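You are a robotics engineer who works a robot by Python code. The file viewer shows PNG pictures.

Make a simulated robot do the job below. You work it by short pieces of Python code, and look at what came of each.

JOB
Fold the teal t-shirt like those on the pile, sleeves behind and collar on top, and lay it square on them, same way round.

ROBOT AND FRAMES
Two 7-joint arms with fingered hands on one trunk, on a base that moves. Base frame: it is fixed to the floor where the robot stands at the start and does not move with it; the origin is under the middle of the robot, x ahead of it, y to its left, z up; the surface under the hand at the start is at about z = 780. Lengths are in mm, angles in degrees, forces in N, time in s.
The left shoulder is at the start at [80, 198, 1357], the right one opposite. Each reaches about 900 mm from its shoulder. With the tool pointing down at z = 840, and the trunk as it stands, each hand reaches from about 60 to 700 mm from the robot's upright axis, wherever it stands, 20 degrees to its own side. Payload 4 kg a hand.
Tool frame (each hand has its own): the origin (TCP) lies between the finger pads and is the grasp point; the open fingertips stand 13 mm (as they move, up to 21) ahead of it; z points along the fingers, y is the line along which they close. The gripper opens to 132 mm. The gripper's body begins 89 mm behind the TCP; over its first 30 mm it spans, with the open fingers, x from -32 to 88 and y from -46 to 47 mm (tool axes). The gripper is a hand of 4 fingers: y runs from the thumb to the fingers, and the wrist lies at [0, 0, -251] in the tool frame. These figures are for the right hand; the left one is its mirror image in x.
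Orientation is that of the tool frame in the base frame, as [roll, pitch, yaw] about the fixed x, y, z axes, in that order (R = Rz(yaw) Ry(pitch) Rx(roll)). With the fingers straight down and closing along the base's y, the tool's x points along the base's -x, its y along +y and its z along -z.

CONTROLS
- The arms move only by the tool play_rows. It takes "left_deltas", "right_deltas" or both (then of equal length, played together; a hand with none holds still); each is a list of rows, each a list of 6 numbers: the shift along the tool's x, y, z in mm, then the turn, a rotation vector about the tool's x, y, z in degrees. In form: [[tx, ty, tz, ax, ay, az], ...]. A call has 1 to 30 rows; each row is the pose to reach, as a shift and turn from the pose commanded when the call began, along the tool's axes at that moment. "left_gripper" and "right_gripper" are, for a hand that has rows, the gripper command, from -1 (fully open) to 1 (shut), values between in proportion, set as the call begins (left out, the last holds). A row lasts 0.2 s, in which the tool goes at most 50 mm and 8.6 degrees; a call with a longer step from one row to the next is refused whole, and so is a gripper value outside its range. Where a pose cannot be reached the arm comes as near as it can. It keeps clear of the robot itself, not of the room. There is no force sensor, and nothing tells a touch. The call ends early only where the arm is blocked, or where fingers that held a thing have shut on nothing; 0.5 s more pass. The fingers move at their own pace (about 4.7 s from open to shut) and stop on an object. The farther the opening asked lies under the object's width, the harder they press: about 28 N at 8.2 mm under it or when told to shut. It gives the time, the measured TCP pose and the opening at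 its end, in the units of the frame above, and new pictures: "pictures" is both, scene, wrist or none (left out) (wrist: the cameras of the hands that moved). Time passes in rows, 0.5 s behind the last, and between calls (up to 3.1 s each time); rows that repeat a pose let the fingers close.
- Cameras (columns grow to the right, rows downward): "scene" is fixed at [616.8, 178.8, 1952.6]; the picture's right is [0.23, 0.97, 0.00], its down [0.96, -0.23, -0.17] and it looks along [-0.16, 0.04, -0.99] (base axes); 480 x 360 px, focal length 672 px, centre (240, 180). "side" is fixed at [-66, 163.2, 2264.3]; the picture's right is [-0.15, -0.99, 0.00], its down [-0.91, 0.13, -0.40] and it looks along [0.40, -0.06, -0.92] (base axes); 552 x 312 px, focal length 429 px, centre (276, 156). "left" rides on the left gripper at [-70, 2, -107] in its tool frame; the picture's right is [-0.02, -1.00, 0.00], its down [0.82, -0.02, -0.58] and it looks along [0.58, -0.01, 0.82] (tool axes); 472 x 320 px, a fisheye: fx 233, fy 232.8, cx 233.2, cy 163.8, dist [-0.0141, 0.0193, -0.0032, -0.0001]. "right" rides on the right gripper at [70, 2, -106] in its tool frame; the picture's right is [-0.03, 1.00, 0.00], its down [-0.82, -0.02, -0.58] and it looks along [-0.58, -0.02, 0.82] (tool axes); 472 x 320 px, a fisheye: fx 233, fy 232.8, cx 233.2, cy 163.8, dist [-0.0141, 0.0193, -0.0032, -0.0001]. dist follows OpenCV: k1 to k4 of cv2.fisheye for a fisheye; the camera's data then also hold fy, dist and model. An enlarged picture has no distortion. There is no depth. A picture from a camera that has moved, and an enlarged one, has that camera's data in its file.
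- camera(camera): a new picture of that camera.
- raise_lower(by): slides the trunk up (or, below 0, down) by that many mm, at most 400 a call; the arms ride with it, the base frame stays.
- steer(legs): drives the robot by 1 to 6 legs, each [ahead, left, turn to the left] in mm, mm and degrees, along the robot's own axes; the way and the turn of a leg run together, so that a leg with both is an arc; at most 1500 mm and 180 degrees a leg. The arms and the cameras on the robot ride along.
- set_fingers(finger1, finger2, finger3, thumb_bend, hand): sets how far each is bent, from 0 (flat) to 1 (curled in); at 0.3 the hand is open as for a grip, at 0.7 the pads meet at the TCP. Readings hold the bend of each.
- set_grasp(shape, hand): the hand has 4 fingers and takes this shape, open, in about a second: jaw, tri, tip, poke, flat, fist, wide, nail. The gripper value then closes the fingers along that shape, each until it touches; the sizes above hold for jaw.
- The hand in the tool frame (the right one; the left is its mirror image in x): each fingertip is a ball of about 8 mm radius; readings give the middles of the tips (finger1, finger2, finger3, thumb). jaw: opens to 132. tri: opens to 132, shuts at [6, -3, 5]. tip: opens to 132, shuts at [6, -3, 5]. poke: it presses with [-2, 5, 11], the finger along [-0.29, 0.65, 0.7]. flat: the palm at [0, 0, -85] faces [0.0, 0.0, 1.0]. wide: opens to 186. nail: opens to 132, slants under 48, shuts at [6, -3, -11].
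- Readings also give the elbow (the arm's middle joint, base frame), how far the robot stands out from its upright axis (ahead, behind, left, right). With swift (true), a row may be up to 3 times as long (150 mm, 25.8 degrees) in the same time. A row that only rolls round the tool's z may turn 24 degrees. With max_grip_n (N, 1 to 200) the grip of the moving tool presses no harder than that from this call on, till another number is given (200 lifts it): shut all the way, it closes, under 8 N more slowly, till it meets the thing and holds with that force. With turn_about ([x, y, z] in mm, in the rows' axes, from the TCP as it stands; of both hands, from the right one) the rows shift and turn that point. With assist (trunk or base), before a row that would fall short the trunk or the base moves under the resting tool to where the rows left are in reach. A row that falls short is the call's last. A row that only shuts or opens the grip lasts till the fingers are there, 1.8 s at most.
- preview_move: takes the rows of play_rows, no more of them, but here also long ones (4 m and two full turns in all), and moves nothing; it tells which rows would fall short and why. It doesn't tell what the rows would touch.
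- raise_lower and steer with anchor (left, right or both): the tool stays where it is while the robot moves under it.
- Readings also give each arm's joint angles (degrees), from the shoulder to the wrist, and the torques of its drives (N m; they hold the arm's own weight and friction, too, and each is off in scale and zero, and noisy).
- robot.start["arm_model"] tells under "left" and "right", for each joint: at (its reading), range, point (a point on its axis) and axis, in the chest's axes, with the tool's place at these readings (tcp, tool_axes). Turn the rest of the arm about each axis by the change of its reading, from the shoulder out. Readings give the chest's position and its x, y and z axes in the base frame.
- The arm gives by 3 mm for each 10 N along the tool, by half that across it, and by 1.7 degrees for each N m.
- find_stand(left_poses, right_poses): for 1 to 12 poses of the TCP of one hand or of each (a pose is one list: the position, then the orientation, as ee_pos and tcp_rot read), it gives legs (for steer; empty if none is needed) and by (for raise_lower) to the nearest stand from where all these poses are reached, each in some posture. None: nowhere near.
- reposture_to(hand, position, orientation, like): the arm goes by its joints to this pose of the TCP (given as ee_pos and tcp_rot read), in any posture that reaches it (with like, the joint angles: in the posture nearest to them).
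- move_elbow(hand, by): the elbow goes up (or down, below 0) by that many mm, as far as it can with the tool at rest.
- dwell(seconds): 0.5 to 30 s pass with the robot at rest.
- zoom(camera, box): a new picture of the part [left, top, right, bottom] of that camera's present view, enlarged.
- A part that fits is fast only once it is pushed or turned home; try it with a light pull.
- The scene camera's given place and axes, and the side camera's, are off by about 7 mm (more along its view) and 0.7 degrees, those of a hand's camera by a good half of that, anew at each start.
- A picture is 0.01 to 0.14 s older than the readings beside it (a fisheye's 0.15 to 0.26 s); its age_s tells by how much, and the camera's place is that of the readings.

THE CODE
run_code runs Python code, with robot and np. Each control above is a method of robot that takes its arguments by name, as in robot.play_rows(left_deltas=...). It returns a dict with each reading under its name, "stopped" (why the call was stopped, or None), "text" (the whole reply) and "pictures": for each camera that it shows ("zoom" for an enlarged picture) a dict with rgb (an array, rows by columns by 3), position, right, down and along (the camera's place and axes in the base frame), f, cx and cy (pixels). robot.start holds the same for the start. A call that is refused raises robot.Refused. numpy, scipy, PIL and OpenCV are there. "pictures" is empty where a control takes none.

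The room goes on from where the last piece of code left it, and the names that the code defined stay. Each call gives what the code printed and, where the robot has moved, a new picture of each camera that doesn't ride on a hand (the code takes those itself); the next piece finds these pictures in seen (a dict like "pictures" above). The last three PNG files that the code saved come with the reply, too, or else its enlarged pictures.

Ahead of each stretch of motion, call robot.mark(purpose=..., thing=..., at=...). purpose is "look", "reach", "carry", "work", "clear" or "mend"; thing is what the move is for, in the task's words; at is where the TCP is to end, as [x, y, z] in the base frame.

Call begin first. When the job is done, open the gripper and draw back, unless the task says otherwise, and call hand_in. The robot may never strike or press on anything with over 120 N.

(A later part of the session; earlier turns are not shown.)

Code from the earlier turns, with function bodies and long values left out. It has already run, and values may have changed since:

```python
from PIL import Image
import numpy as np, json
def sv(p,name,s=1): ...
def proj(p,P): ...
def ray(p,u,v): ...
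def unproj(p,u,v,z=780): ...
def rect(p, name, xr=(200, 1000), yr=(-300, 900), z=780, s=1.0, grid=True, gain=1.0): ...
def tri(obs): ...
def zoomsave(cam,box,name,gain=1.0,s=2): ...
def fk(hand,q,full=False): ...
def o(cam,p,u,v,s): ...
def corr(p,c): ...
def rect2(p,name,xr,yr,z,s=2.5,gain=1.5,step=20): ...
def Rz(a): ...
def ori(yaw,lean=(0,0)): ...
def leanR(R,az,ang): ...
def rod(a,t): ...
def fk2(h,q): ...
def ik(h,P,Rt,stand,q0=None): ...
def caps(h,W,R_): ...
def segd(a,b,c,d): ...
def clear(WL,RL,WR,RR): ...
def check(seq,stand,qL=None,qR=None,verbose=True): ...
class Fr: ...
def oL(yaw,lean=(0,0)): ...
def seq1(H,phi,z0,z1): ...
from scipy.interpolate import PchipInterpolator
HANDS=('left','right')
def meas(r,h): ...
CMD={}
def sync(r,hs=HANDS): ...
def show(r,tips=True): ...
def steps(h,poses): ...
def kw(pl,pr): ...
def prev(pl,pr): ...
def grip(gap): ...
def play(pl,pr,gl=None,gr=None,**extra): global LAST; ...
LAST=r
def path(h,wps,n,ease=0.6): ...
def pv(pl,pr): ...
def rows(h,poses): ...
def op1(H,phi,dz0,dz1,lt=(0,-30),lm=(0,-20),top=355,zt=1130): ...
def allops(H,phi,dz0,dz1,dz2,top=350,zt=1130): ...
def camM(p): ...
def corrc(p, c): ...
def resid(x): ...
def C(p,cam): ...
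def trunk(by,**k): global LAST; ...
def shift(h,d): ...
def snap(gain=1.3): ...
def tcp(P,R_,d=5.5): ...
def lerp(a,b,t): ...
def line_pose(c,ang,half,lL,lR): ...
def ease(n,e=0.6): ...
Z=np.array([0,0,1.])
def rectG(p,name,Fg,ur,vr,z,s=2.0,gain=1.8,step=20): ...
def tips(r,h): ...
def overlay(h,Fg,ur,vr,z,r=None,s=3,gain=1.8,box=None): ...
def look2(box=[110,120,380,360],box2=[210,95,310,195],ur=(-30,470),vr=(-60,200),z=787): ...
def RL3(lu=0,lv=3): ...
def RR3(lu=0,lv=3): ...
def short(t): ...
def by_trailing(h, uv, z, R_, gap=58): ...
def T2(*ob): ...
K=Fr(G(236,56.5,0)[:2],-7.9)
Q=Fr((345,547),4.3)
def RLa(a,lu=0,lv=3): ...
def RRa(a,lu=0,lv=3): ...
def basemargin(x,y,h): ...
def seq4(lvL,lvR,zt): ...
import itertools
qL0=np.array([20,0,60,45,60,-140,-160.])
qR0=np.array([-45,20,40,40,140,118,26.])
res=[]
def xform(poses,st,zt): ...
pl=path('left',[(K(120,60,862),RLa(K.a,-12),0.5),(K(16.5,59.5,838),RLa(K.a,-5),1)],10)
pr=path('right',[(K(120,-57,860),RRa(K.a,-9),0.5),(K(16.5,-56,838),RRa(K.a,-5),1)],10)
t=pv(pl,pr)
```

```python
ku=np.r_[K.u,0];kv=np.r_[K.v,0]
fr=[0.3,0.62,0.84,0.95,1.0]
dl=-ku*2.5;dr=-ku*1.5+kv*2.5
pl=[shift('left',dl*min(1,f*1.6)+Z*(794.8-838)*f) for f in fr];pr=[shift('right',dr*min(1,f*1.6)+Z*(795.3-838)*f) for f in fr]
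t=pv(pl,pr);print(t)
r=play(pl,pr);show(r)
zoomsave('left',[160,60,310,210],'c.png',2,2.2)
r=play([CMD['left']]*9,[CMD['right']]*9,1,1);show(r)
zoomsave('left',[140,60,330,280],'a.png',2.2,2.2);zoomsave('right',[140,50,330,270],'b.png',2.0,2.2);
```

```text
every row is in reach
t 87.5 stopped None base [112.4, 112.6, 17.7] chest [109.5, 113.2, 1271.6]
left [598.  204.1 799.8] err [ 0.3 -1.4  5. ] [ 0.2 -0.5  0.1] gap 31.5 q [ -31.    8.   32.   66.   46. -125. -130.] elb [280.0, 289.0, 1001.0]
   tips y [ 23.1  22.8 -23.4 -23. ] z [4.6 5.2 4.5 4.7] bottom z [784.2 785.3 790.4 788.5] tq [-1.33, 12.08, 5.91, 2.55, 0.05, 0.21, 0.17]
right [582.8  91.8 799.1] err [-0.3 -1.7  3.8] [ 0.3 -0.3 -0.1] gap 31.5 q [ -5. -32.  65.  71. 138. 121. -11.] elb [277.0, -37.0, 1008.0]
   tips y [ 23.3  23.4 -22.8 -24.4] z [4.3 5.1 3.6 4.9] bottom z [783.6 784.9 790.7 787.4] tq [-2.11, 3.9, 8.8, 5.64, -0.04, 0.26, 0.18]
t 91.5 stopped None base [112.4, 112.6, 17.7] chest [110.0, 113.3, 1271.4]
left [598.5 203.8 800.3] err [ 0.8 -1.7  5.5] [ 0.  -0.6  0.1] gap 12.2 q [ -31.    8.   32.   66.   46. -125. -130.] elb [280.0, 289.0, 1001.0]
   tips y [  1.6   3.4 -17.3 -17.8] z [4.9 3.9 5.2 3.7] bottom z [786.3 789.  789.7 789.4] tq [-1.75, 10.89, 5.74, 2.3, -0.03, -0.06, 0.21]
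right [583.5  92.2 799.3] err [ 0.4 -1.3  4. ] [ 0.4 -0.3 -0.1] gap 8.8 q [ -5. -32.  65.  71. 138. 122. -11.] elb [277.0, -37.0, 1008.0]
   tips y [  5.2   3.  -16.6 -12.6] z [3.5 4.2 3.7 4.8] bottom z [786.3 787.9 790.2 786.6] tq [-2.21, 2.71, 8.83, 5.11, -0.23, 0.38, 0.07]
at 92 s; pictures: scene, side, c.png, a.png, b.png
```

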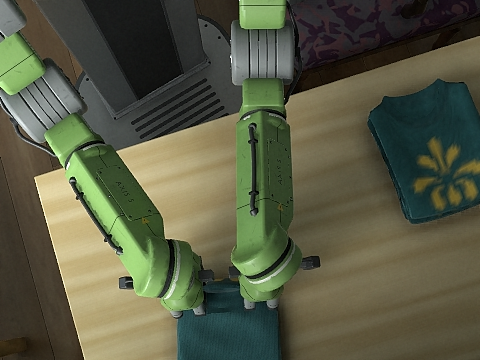

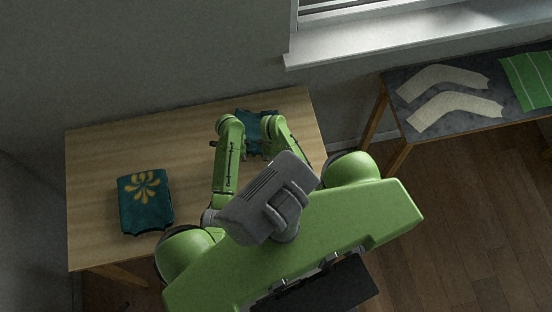

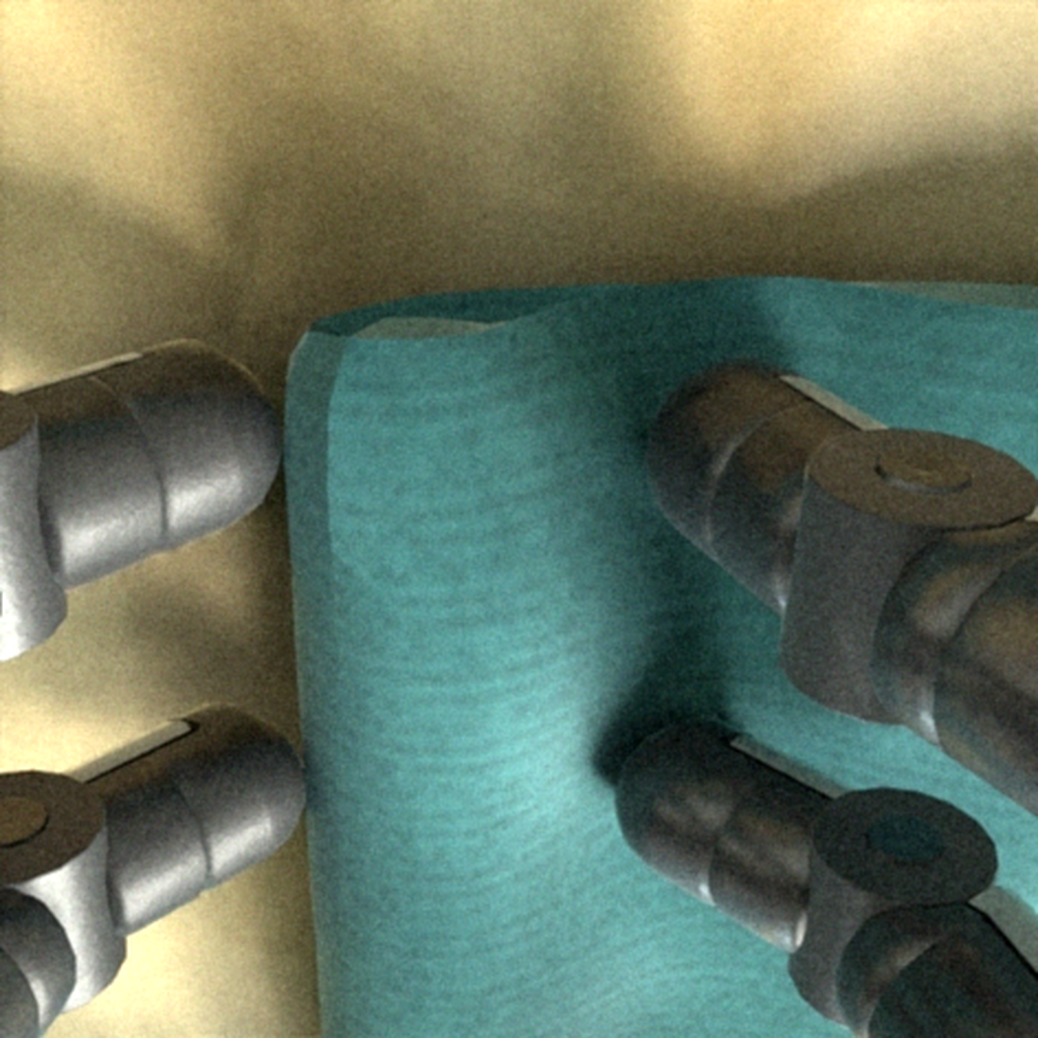

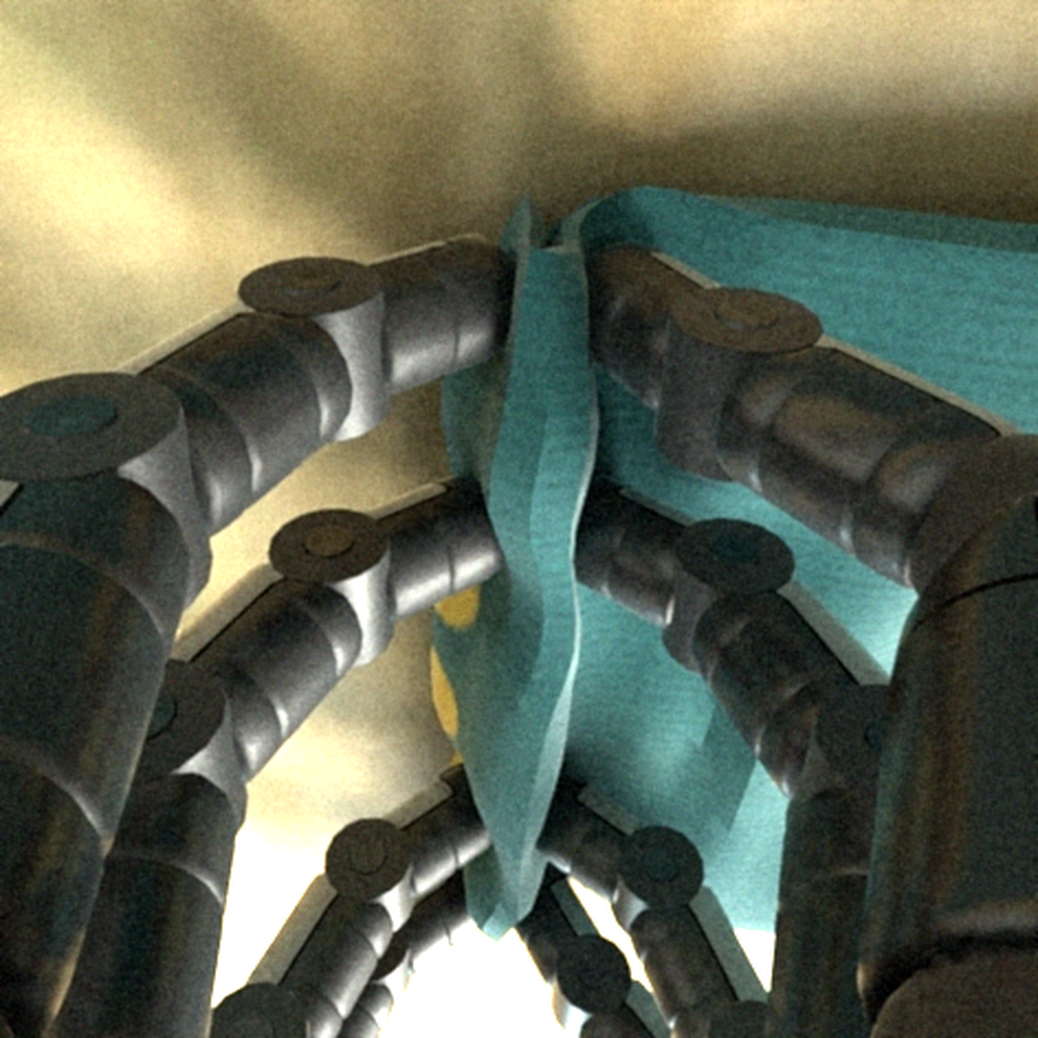

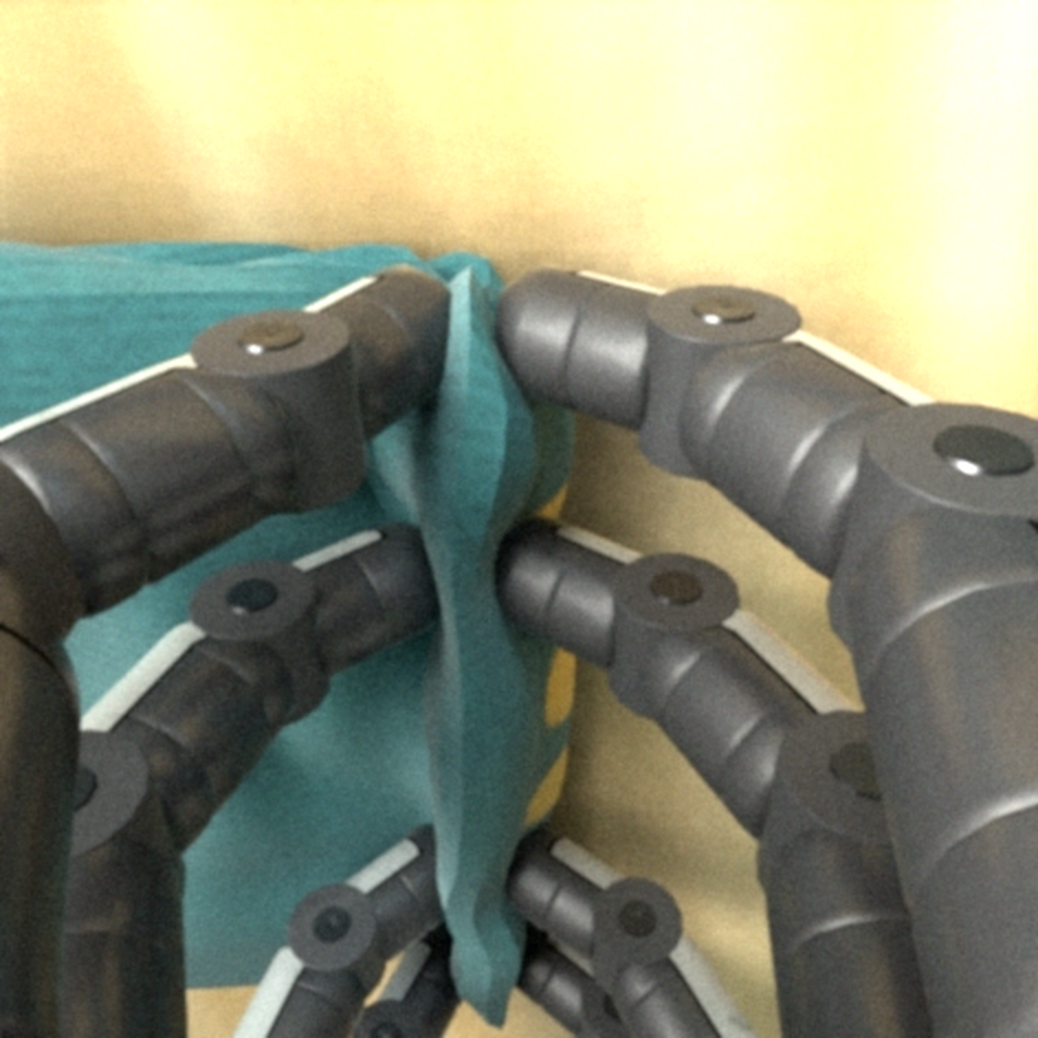

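```python
robot.mark(purpose='carry',thing='folded teal t-shirt onto the pile',at=[float(x) for x in Q(197,58,868)])
r=trunk(84);show(r,False)
def pair(Fg,u,v,z,luL=0,luR=0,lvL=3,lvR=3,half=56.5):
    # pinch points (middle of the shut tips) of both hands
    RL_=RLa(Fg.a,luL,lvL);RR_=RRa(Fg.a,luR,lvR)
    return (Fg(u,v+half,z)-RL_@np.array([0,-7.5,4.5]),RL_),(Fg(u,v-half,z)-RR_@np.array([0,-5.2,4.1]),RR_)
pL=CMD['left'][0]+CMD['left'][1]@np.array([0,-7.5,4.5]);pR=CMD['right'][0]+CMD['right'][1]@np.array([0,-5.2,4.1])
print(K.inv(pL),pL[2],K.inv(pR),pR[2])
HALF=np.linalg.norm(pL-pR)/2;c0=K.inv((pL+pR)/2);z0=(pL[2]+pR[2])/2
pl=[];pr=[]
for s in ease(10,0.5):
    Fk=Fr(K.o,K.a+6*s)
    a,b=pair(Fk,c0[0]+10*np.sin(np.pi*s)-10*s,c0[1]+70*s**2,lerp(z0,1035,s),-5,-5,3+s,3+3*s,HALF);pl.append(a);pr.append(b)
t=pv(pl,pr);print(t,steps('left',pl),steps('right',pr))
if 'short' not in t:
    r=play(pl,pr);show(r);W=snap(1.6)
```

```text
t 94.0 stopped None base [112.4, 112.6, 17.7] chest [112.0, 113.4, 1354.0]
left [597.3 204.  878.6] err [-0.4 -1.5 -0.2] [0.3 0.1 0.1] gap 11.9 q [ -31.    8.   32.   66.   46. -125. -130.] elb [280.0, 289.0, 1083.0]
right [582.8  91.9 879.2] err [-0.3 -1.6 -0.1] [ 0.2  0.2 -0.2] gap 8.8 q [ -5. -32.  66.  70. 139. 121. -11.] elb [277.0, -37.0, 1093.0]
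[21.86312358 59.2644882 ] 874.9769355551459 [ 20.53706126 -53.28542258] 875.6744091259784
every row is in reach (np.float64(23.0), np.float64(0.8)) (np.float64(22.8), np.float64(0.9))
t 96.5 stopped None base [112.4, 112.6, 17.7] chest [112.0, 113.9, 1355.5]
left [ 583.3  276.5 1039.3] err [ 0.1 -1.4  0.5] [-0.  0.  0.] gap 11.9 q [ -22.   -4.   71.   55.   75. -160. -105.] elb [283.0, 314.0, 1157.0]
   tips y [  1.6   3.4 -17.3 -18.3] z [4.9 3.9 5.2 3.9] bottom z [1025.  1028.4 1028.9 1027.8] tq [-1.56, 16.33, 9.85, 4.26, -0.19, 0.13, 0.23]
right [ 581.5  162.8 1038.9] err [-0.3 -1.8  0.3] [-0.1  0.  -0. ] gap 8.8 q [-13. -29.  90.  60. 119. 152. -29.] elb [318.0, -7.0, 1159.0]
   tips y [  5.2   3.  -16.6 -12.6] z [3.5 4.2 3.7 4.8] bottom z [1025.1 1028.4 1030.5 1025.3] tq [-1.34, 7.89, 13.89, 7.56, -0.28, -0.01, 0.13]
at 97 s; pictures: scene, side, a.png, b.png
```

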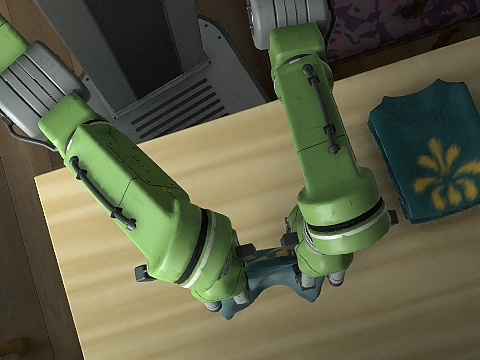

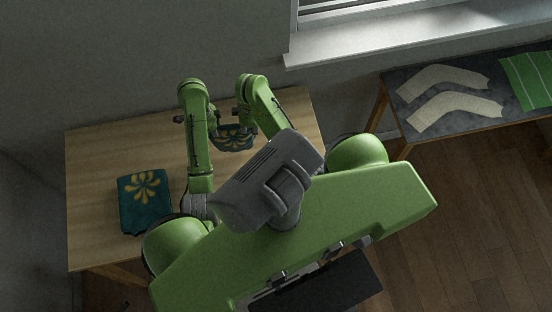

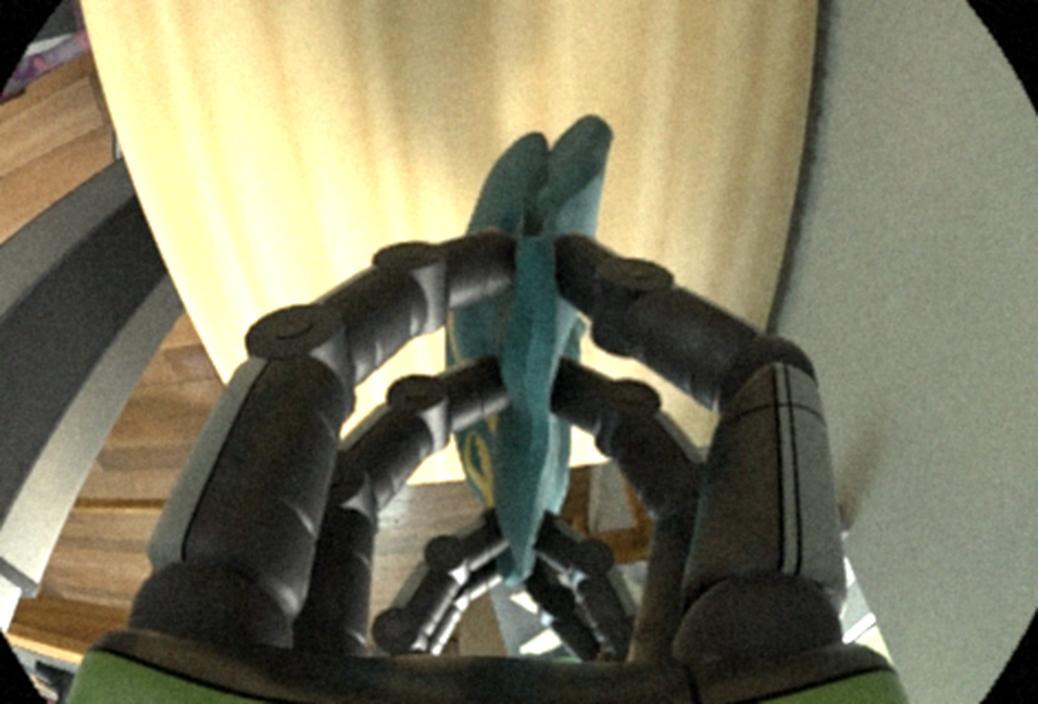

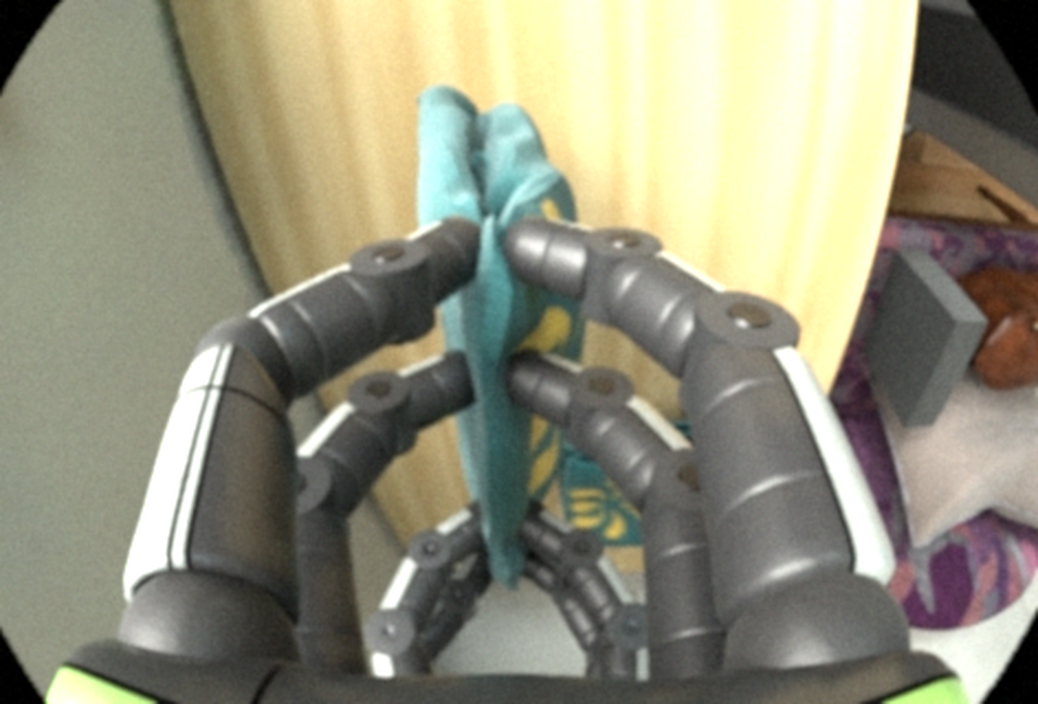

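```python
zd=zoomsave('side',[205,110,265,165],'a.png',3.2,2)
zs=zoomsave('scene',[205,230,345,330],'b.png',2.5,2.2)
zr=zoomsave('right',[170,25,290,145],'c.png',1.5,2.2)
```

```text
at 98 s; pictures: a.png, b.png, c.png
```

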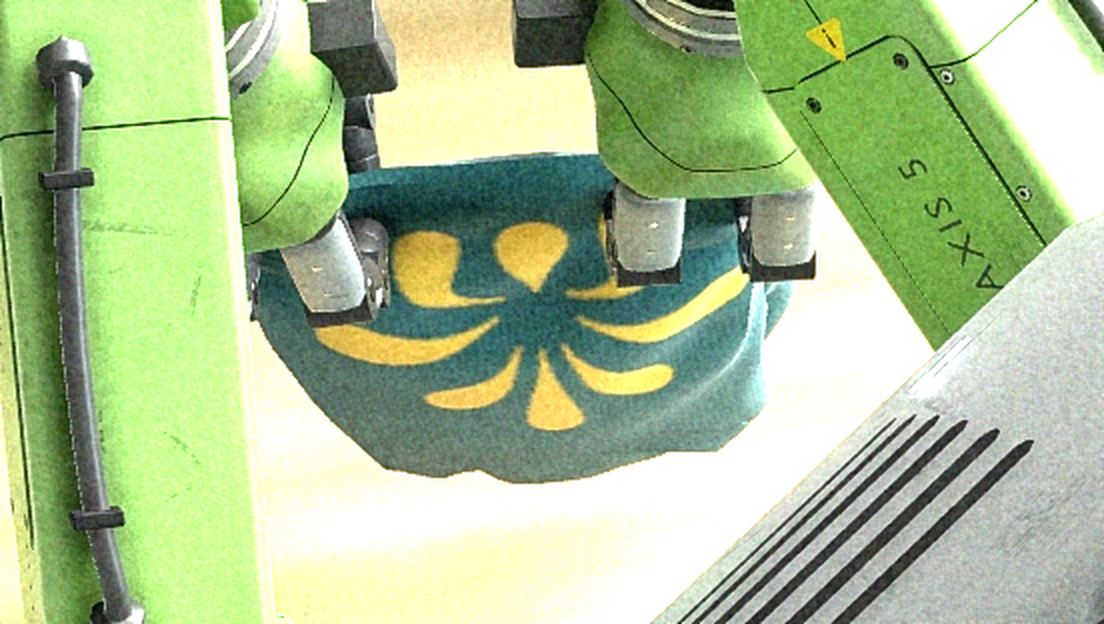

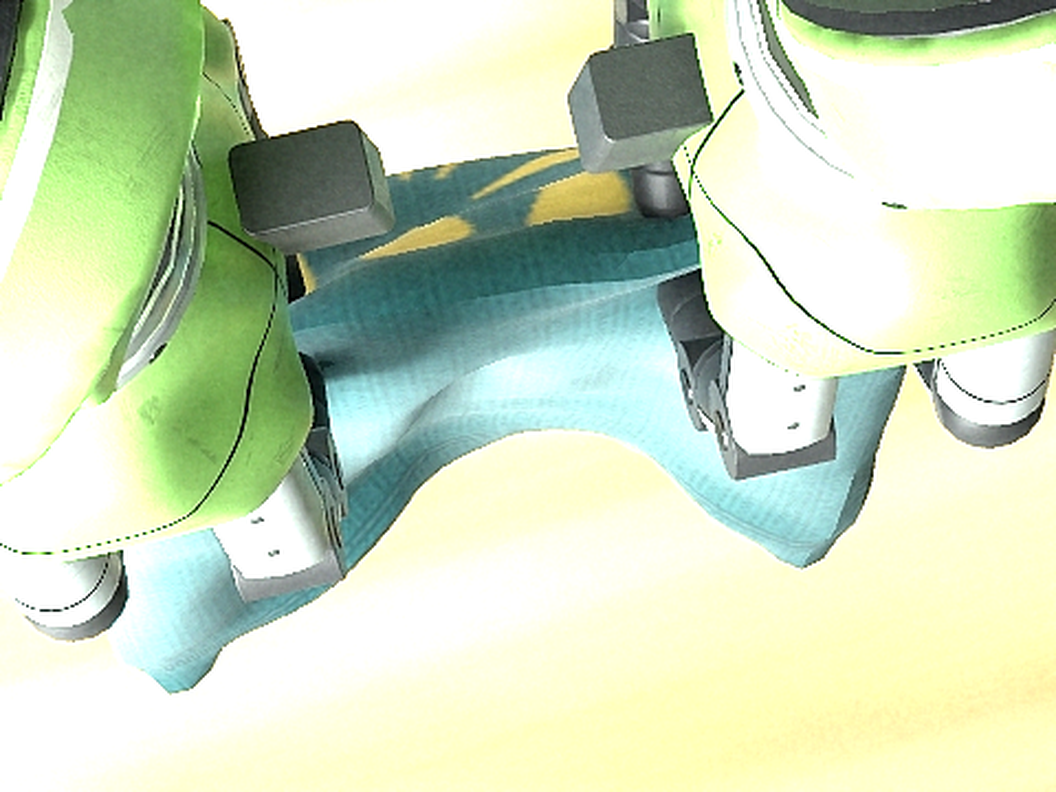

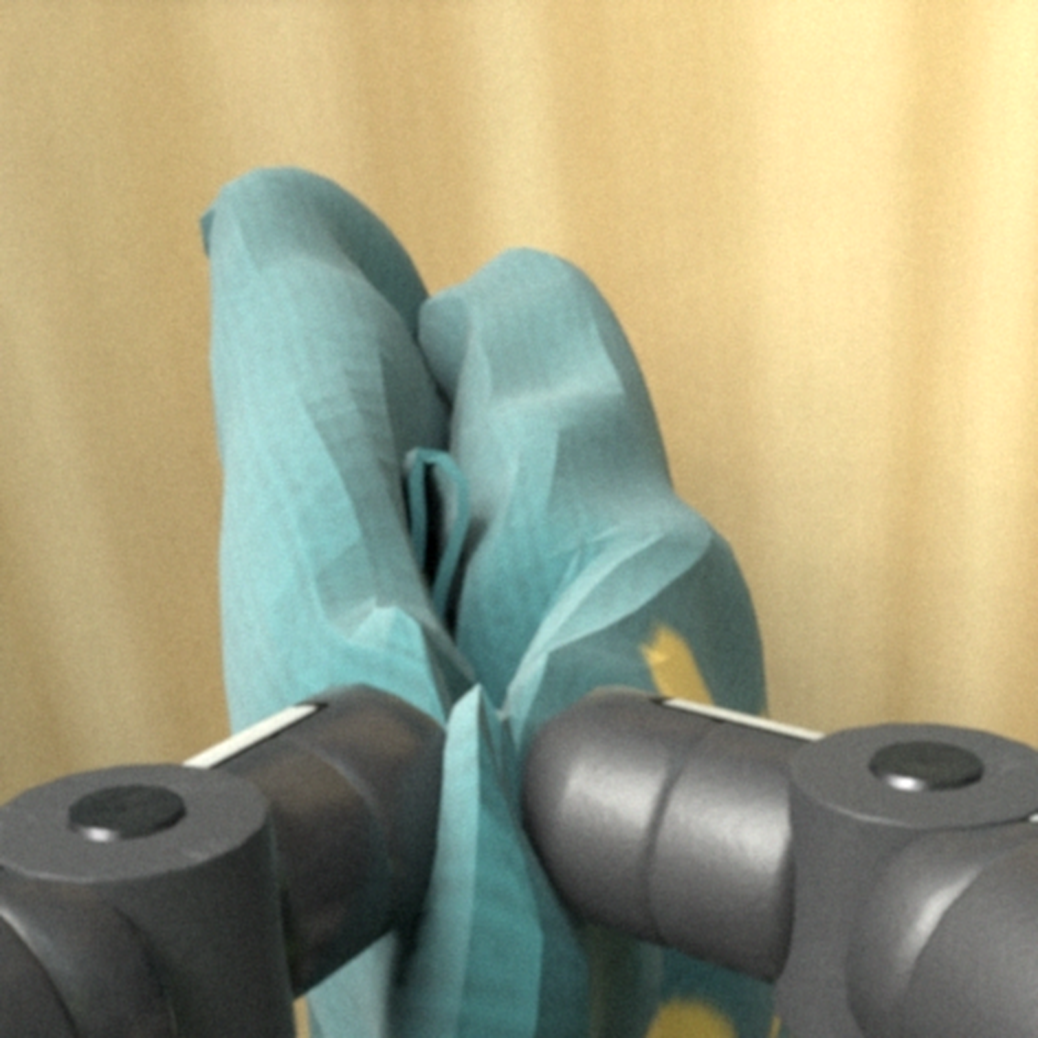

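```python
def laypath(n,luL0=-10,lv0=(5,10),e=0.5,uend=208,zend=866,v=1.5):
    fu=PchipInterpolator([0,0.2,0.5,0.85,1],[-6,38,104,180,uend]);fz=PchipInterpolator([0,0.2,0.5,0.85,1],[1062,1021,958,888,zend])
    pl=[];pr=[]
    for s in ease(n,e):
        a,b=pair(Q,float(fu(s)),v,float(fz(s)),luL0*max(0,1-1.5*s),-3*max(0,1-1.5*s),lerp(lv0[0],3,s),lerp(lv0[1],4,s),HALF);pl.append(a);pr.append(b)
    return pl,pr
for st,zt,luh in [((110,110,24),1356,-10),((110,110,24),1356,-18),((110,110,24),1375,-14),((110,110,24),1390,-10),((110,110,26),1375,-14),((110,110,22),1370,-16)]:
    a,b=pair(Q,130,-150,1062,-6,-5,4,6,HALF);a2,b2=pair(Q,-6,1.5,1062,luh,-3,5,10,HALF)
    pl,pr=laypath(8,luh)
    print(st,zt,luh,short(pv(xform([a,a2]+pl,st,zt),xform([b,b2]+pr,st,zt)))[:500])
```

```text
(110, 110, 24) 1356 -10 left hand would fall short: row 2, 3 (row 2: joint 3, 6 at its end (1 is at the shoulder); short by 194.0 mm and 3.0 degrees; ) | right hand would fall short: row 2 (row 2: the arm would meet the other arm; short by 85.0 mm and 2.0 degrees; the last pose is in reach with the trunk moved by -300.0 mm; with assist the robot looks for a place from which the rows are in reach)
(110, 110, 24) 1356 -18 every row is in reach
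(110, 110, 24) 1375 -14 right hand would fall short: row 10 (row 10: the arm is stretched; short by 5.0 mm and 0.0 degrees; the last pose is in reach with the trunk moved by -350.0 mm; with assist the robot looks for a place from which the rows are in reach)
(110, 110, 24) 1390 -10 right hand would fall short: row 10 (row 10: the arm is stretched; short by 13.0 mm and 0.0 degrees; the last pose is in reach with the trunk moved by -350.0 mm; with assist the robot looks for a place from which the rows are in reach)
(110, 110, 26) 1375 -14 every row is in reach
(110, 110, 22) 1370 -16 right hand would fall short: row 10 (row 10: the arm is stretched; short by 11.0 mm and 0.0 degrees; the last pose is in reach with the trunk moved by -300.0 mm; with assist the robot looks for a place from which the rows are in reach)
at 98 s; pictures: scene, side
```

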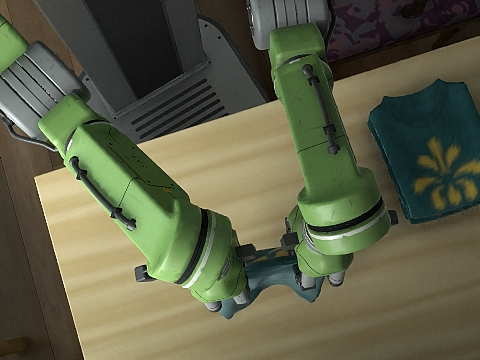

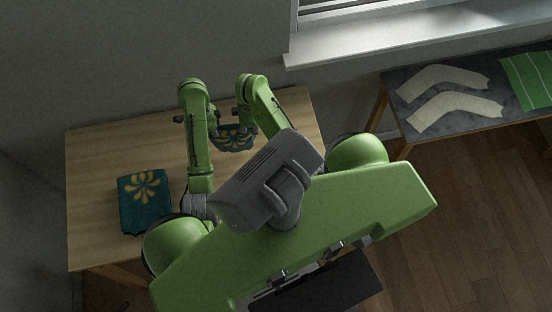

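```python
print(basemargin(111,109,27))
r=trunk(28);show(r,False)
b0=np.array(r['robot x, y, heading']);old={h:(CMD[h][0]-meas(r,h)[0]) for h in HANDS}
r=robot.steer(legs=[[-3,-3,9.4]]);LAST=r
b1=np.array(r['robot x, y, heading']);Rm=Rz(b1[2]-b0[2])
for h in HANDS: CMD[h]=(Rm@(CMD[h][0]-[b0[0],b0[1],0])+[b1[0],b1[1],0],Rm@CMD[h][1])
show(r,False);print(basemargin(*b1))
```

```text
(40, 34)
t 98.6 stopped None base [112.4, 112.6, 17.7] chest [112.1, 113.9, 1383.8]
left [ 582.6  276.1 1066.8] err [-0.6 -1.8 -0. ] [-0.  0.  0.] gap 11.9 q [ -22.   -4.   71.   55.   74. -160. -105.] elb [282.0, 314.0, 1185.0]
right [ 581.5  162.6 1066.8] err [-0.3 -2.   0.2] [-0.1  0.  -0. ] gap 8.8 q [-13. -29.  90.  60. 119. 152. -29.] elb [318.0, -7.0, 1187.0]
t 100.0 stopped None base [110.3, 109.2, 27.3] chest [111.1, 110.3, 1383.8]
left [ 547.8  349.6 1066.9] err [ 0.8 -1.1  0.1] [0.1 0.  0. ] gap 11.9 q [ -22.   -4.   71.   55.   74. -160. -105.] elb [245.0, 337.0, 1185.0]
right [ 565.7  237.3 1066.6] err [ 1.2 -1.5 -0. ] [ 0.  0. -0.] gap 8.8 q [-13. -29.  90.  60. 119. 152. -29.] elb [333.0, 27.0, 1187.0]
(41, 34)
at 100 s; pictures: scene, side
```

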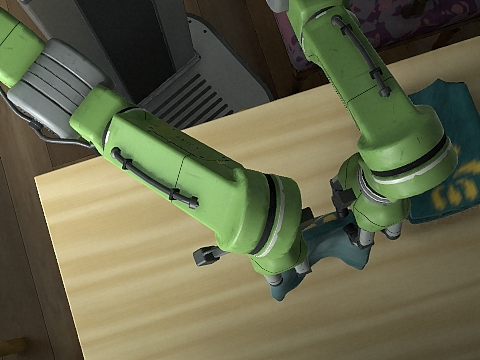

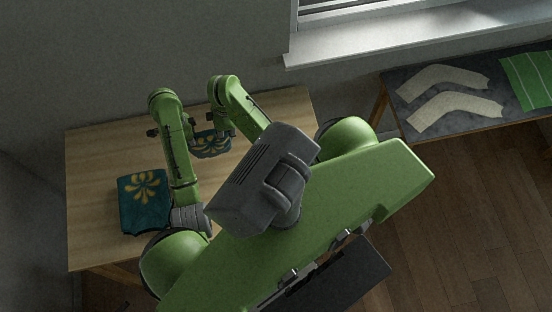

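```python
def pinchmid():
    pL=CMD['left'][0]+CMD['left'][1]@np.array([0,-7.5,4.5]);pR=CMD['right'][0]+CMD['right'][1]@np.array([0,-5.2,4.1])
    return (pL+pR)/2,np.degrees(np.arctan2(*(pL-pR)[[1,0]]))-90
m0,a0=pinchmid();print(Q.inv(m0),m0[2],a0)
q0=Q.inv(m0)
fu=PchipInterpolator([0,0.5,1],[q0[0],115,-6]);fv=PchipInterpolator([0,0.5,1],[q0[1],-85,1.5])
pl=[];pr=[]
for s in ease(16,0.8):
    Fk=Fr(Q(float(fu(s)),float(fv(s)),0)[:2],lerp(a0,Q.a,s))
    a,b=pair(Fk,0,0,1063,lerp(-5,-13,s),lerp(-5,-3,s),lerp(4,5,s),lerp(6,10,s),HALF);pl.append(a);pr.append(b)
l2,r2=laypath(10,-13)
t=pv(pl,pr);print(t,steps('left',pl),steps('right',pr));print(pv(pl+l2,pr+r2))
if 'short' not in t:
    r=play(pl,pr);show(r,False);W=snap(1.7)
    zd=zoomsave('side',[100,150,200,250],'c.png',3,2)
```

```text
[ 197.9011314  -266.88939611] 1063.0 7.700000000000088
every row is in reach (np.float64(32.3), np.float64(0.8)) (np.float64(32.5), np.float64(0.5))
every row is in reach
t 105.7 stopped None base [110.3, 109.2, 27.3] chest [108.6, 112.8, 1386.9]
left [ 326.5  602.6 1066.9] err [ 0.1 -1.3  1.2] [-0.1 -0.2  0.1] gap 12.2 q [  31.  -32.   86.   68.   91. -165. -152.] elb [124.0, 382.0, 1177.0]
right [ 338.   490.  1066.6] err [ 0.2 -0.8 -0.2] [ 0.   0.1 -0. ] gap 8.8 q [-56.   9.  58.  54. 123. 143.  22.] elb [294.0, 165.0, 1189.0]
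at 107 s; pictures: scene, side, a.png, b.png, c.png
```

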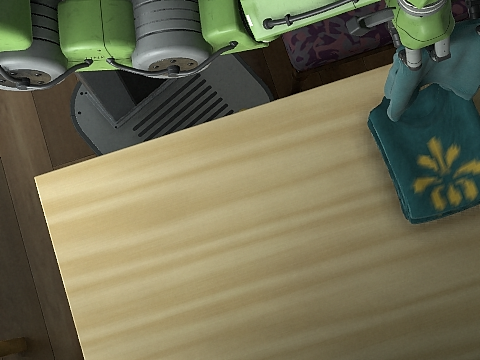

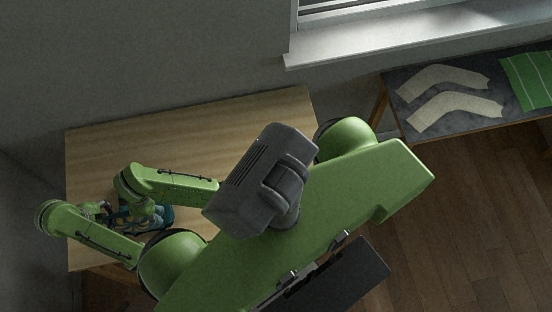

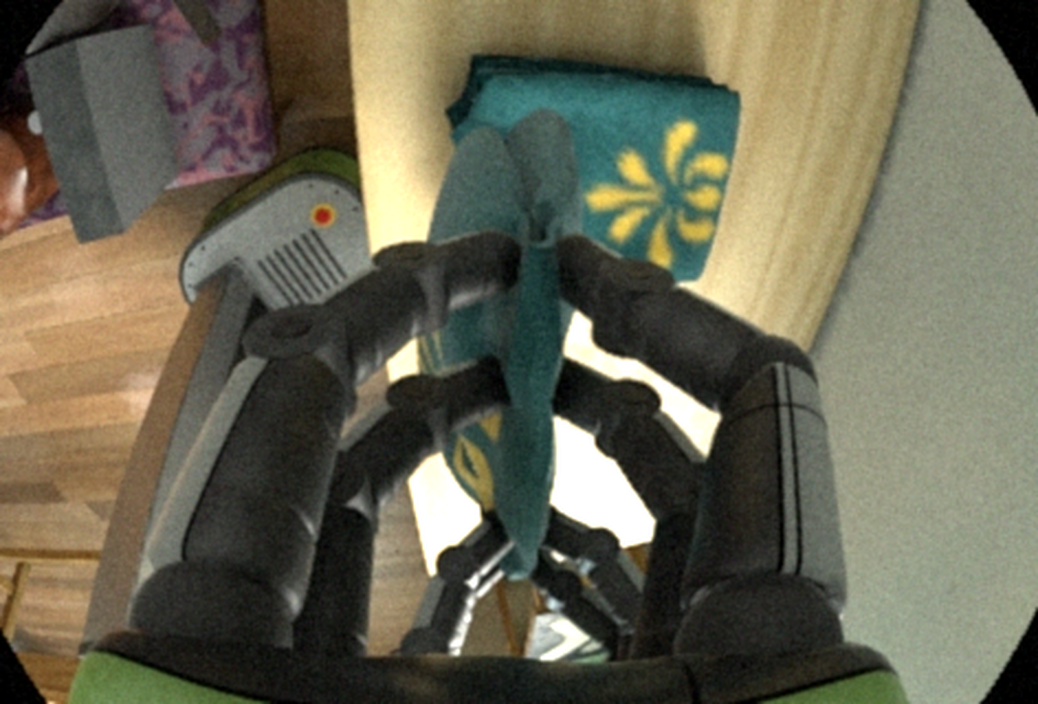

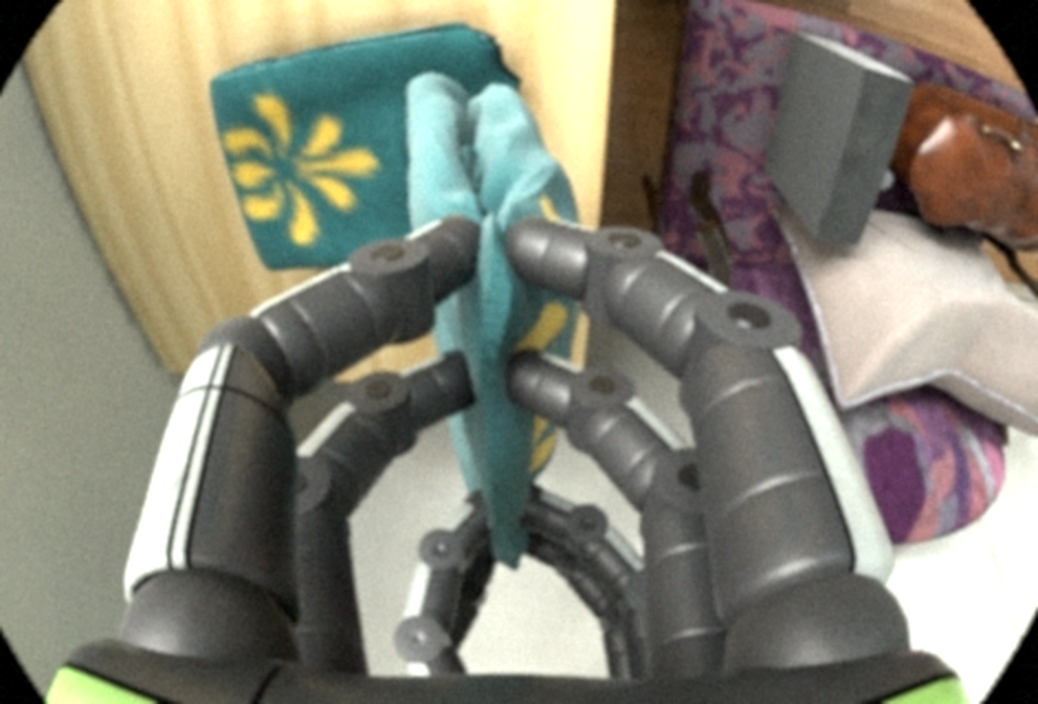

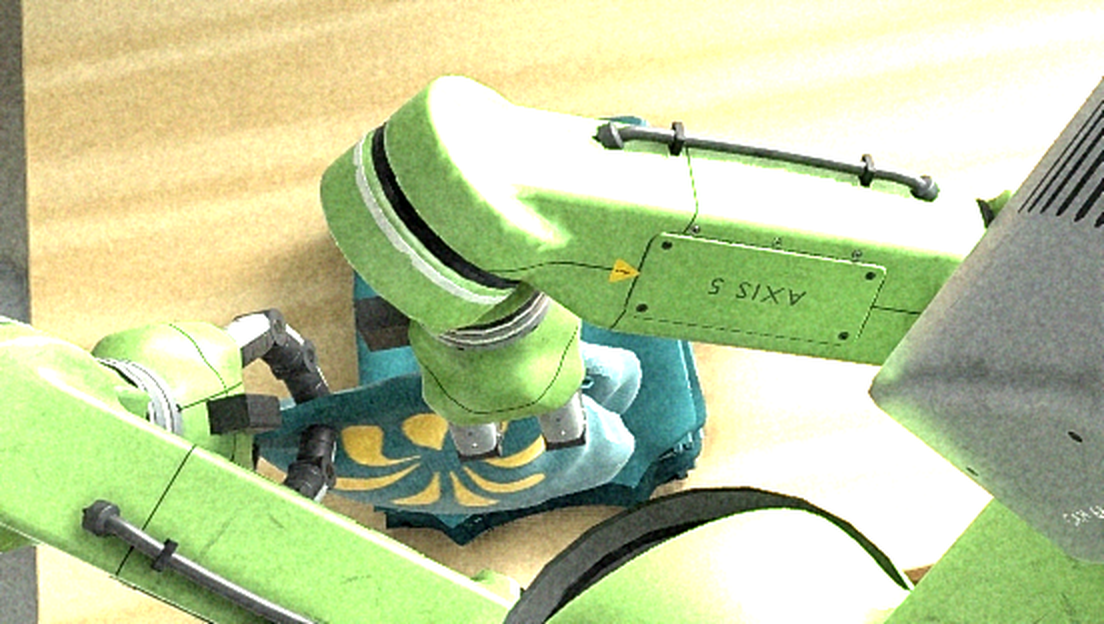

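```python
zs=zoomsave('scene',[360,30,480,140],'a.png',2.5,2.2)
zr=zoomsave('right',[165,15,275,125],'b.png',1.6,2.2)
zl=zoomsave('left',[180,25,290,135],'c.png',2.2,2.2)
```

```text
at 107 s; pictures: a.png, b.png, c.png
```

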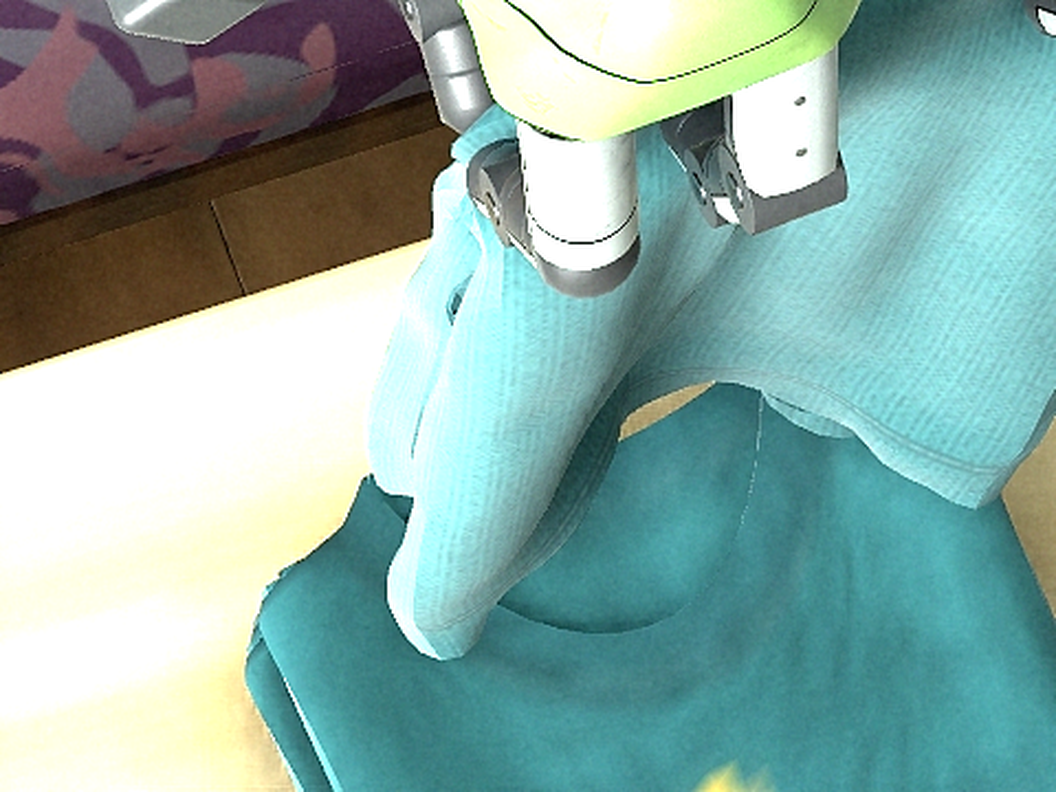

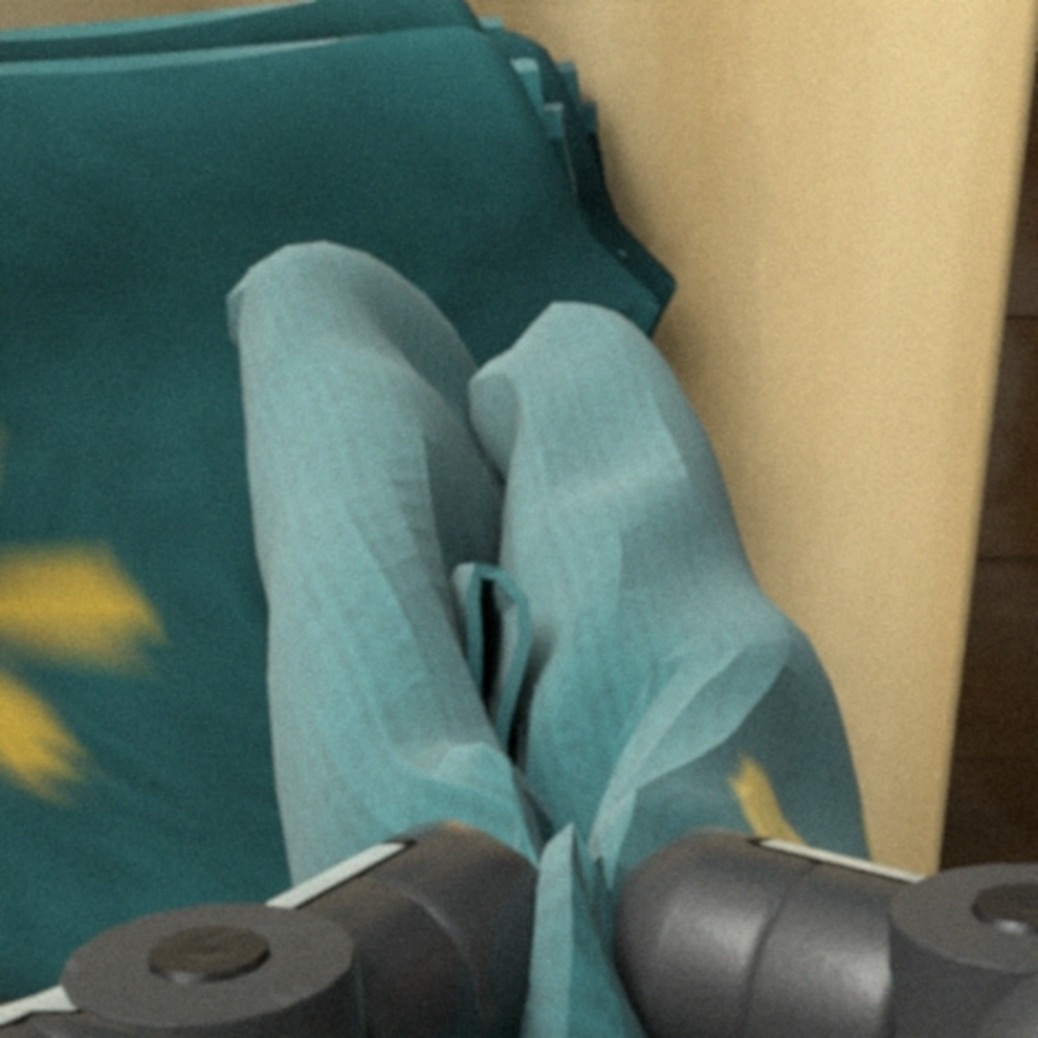

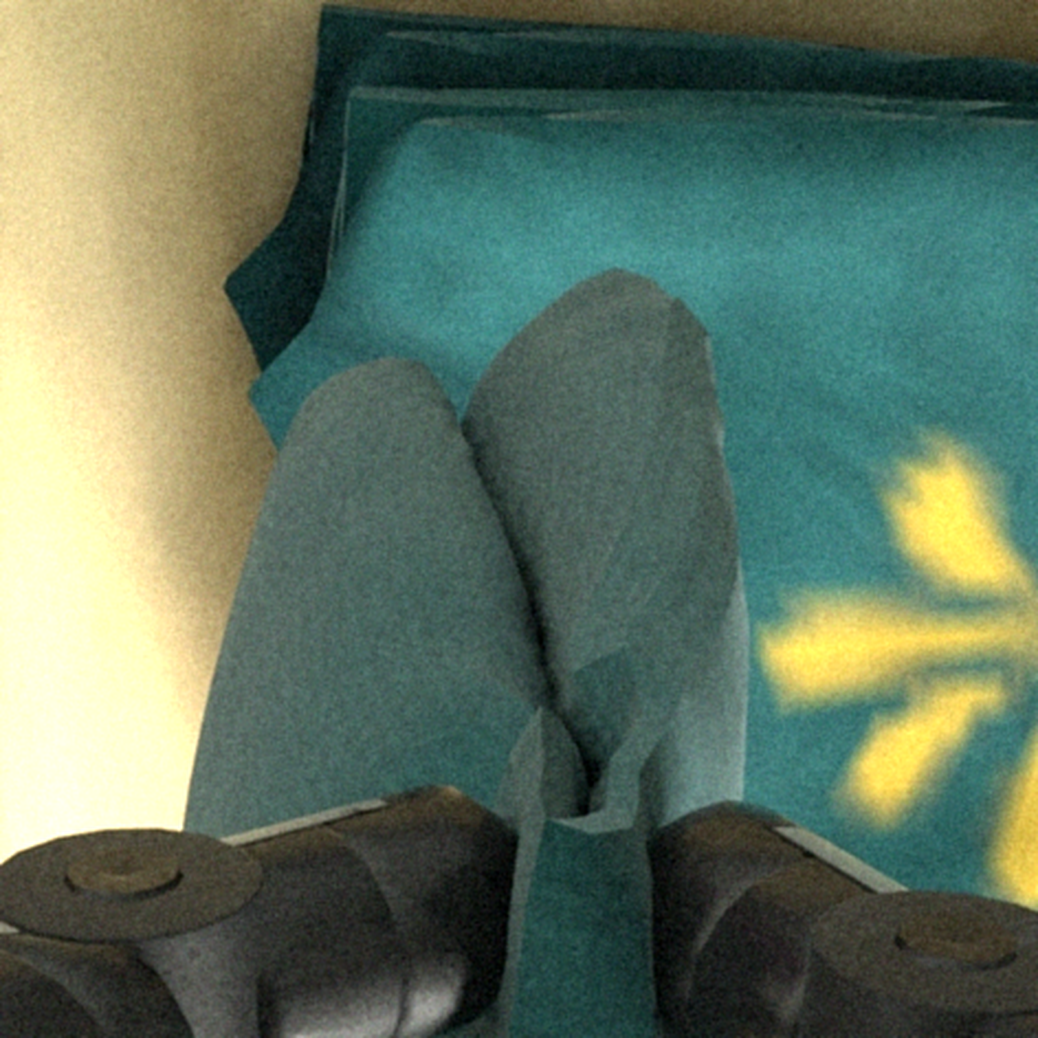

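```python
P,e=tri([(C(zs,'scene'),425/2.2,652/2.2),(C(zr,'right'),235/2.2,292/2.2)]);print('hem R corner',Q.inv(P).round(),P[2],e)
P,e=tri([(C(zs,'scene'),975/2.2,507/2.2),(C(zl,'left'),708/2.2,335/2.2)]);print('hem L corner',Q.inv(P).round(),P[2],e)
ts=[0,0.16,0.28,0.45,0.62,0.78,0.9,1]
fu=PchipInterpolator(ts,[-6,-44,-36,10,68,125,168,196]);fz=PchipInterpolator(ts,[1063,1048,1022,985,938,897,878,870])
fl=PchipInterpolator(ts,[-13,-14,-10,-4,0,0,0,0])
pl=[];pr=[]
for s in ease(26,0.3):
    a,b=pair(Q,float(fu(s)),1.5,float(fz(s)),float(fl(s)),-3*max(0,1-1.5*s),lerp(5,3,s),lerp(10,4,s),HALF);pl.append(a);pr.append(b)
t=pv(pl,pr);print(t,steps('left',pl),steps('right',pr))
```

```text
hem R corner [ 56. -72.] 890.1 [0.9 0.9]
hem L corner [63. 63.] 878.9 [2.2 2.2]
every row is in reach (np.float64(20.3), np.float64(1.7)) (np.float64(20.4), np.float64(0.3))
at 107 s; pictures: scene, side
```

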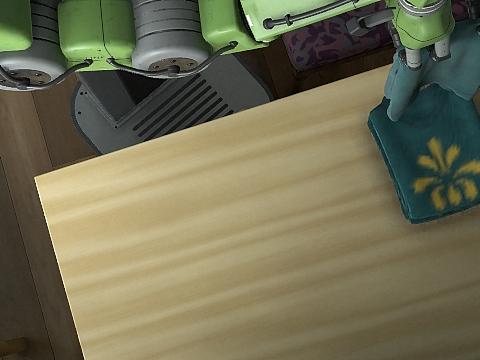

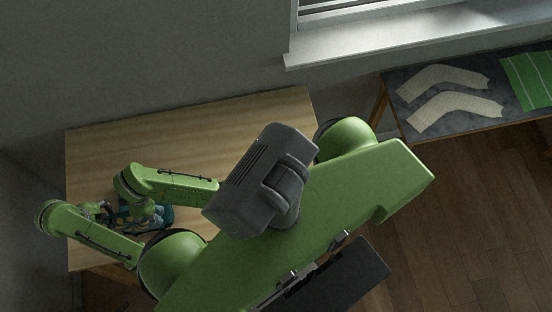

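```python
ts=[0,0.17,0.28,0.40,0.55,0.72,0.88,1]
fu=PchipInterpolator(ts,[-6,-55,-58,-22,38,108,165,194]);fz=PchipInterpolator(ts,[1063,1042,1008,986,952,908,881,871])
fl=PchipInterpolator(ts,[-13,-13,-8,-4,0,0,0,0])
pl=[];pr=[]
for s in ease(29,0.3):
    a,b=pair(Q,float(fu(s)),1.5,float(fz(s)),float(fl(s)),-3*max(0,1-1.5*s),lerp(5,3,s),lerp(10,4,s),HALF);pl.append(a);pr.append(b)
t=pv(pl,pr);print(t,steps('left',pl),steps('right',pr))
if 'short' not in t:
    r=play(pl,pr);show(r,False);W=snap(1.7)
    def lookQ(z=852,name='c.png'):
        global zs,zd
        zs=robot.zoom(camera='scene',box=[340,55,480,245])['pictures']['zoom'];zd=robot.zoom(camera='side',box=[100,155,195,255])['pictures']['zoom']
        a=rectG(C(zs,'scene'),None,Q,(-60,280),(-120,120),z,2.2,1.8);b=rectG(C(zd,'side'),None,Q,(-60,280),(-120,120),z,2.2,2.6)
        Image.fromarray(np.hstack([a,b])).save(name)
    lookQ(845)
```

```text
every row is in reach (np.float64(20.0), np.float64(2.1)) (np.float64(20.0), np.float64(0.3))
t 112.8 stopped None base [110.3, 109.2, 27.3] chest [110.7, 113.9, 1386.9]
left [526.9 618.1 876.2] err [ 0.3 -0.7  0.7] [-0.2 -0.   0.1] gap 12.2 q [   8.   28.   20.   45.   41. -115. -172.] elb [273.0, 453.0, 1152.0]
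right [538.1 505.4 875.3] err [ 0.7 -0.8  0.2] [-0.1 -0.1  0.1] gap 8.8 q [-35.  47.   8.  27. 154.  94.  30.] elb [400.0, 222.0, 1206.0]
at 113 s; pictures: scene, side, a.png, b.png, c.png
```

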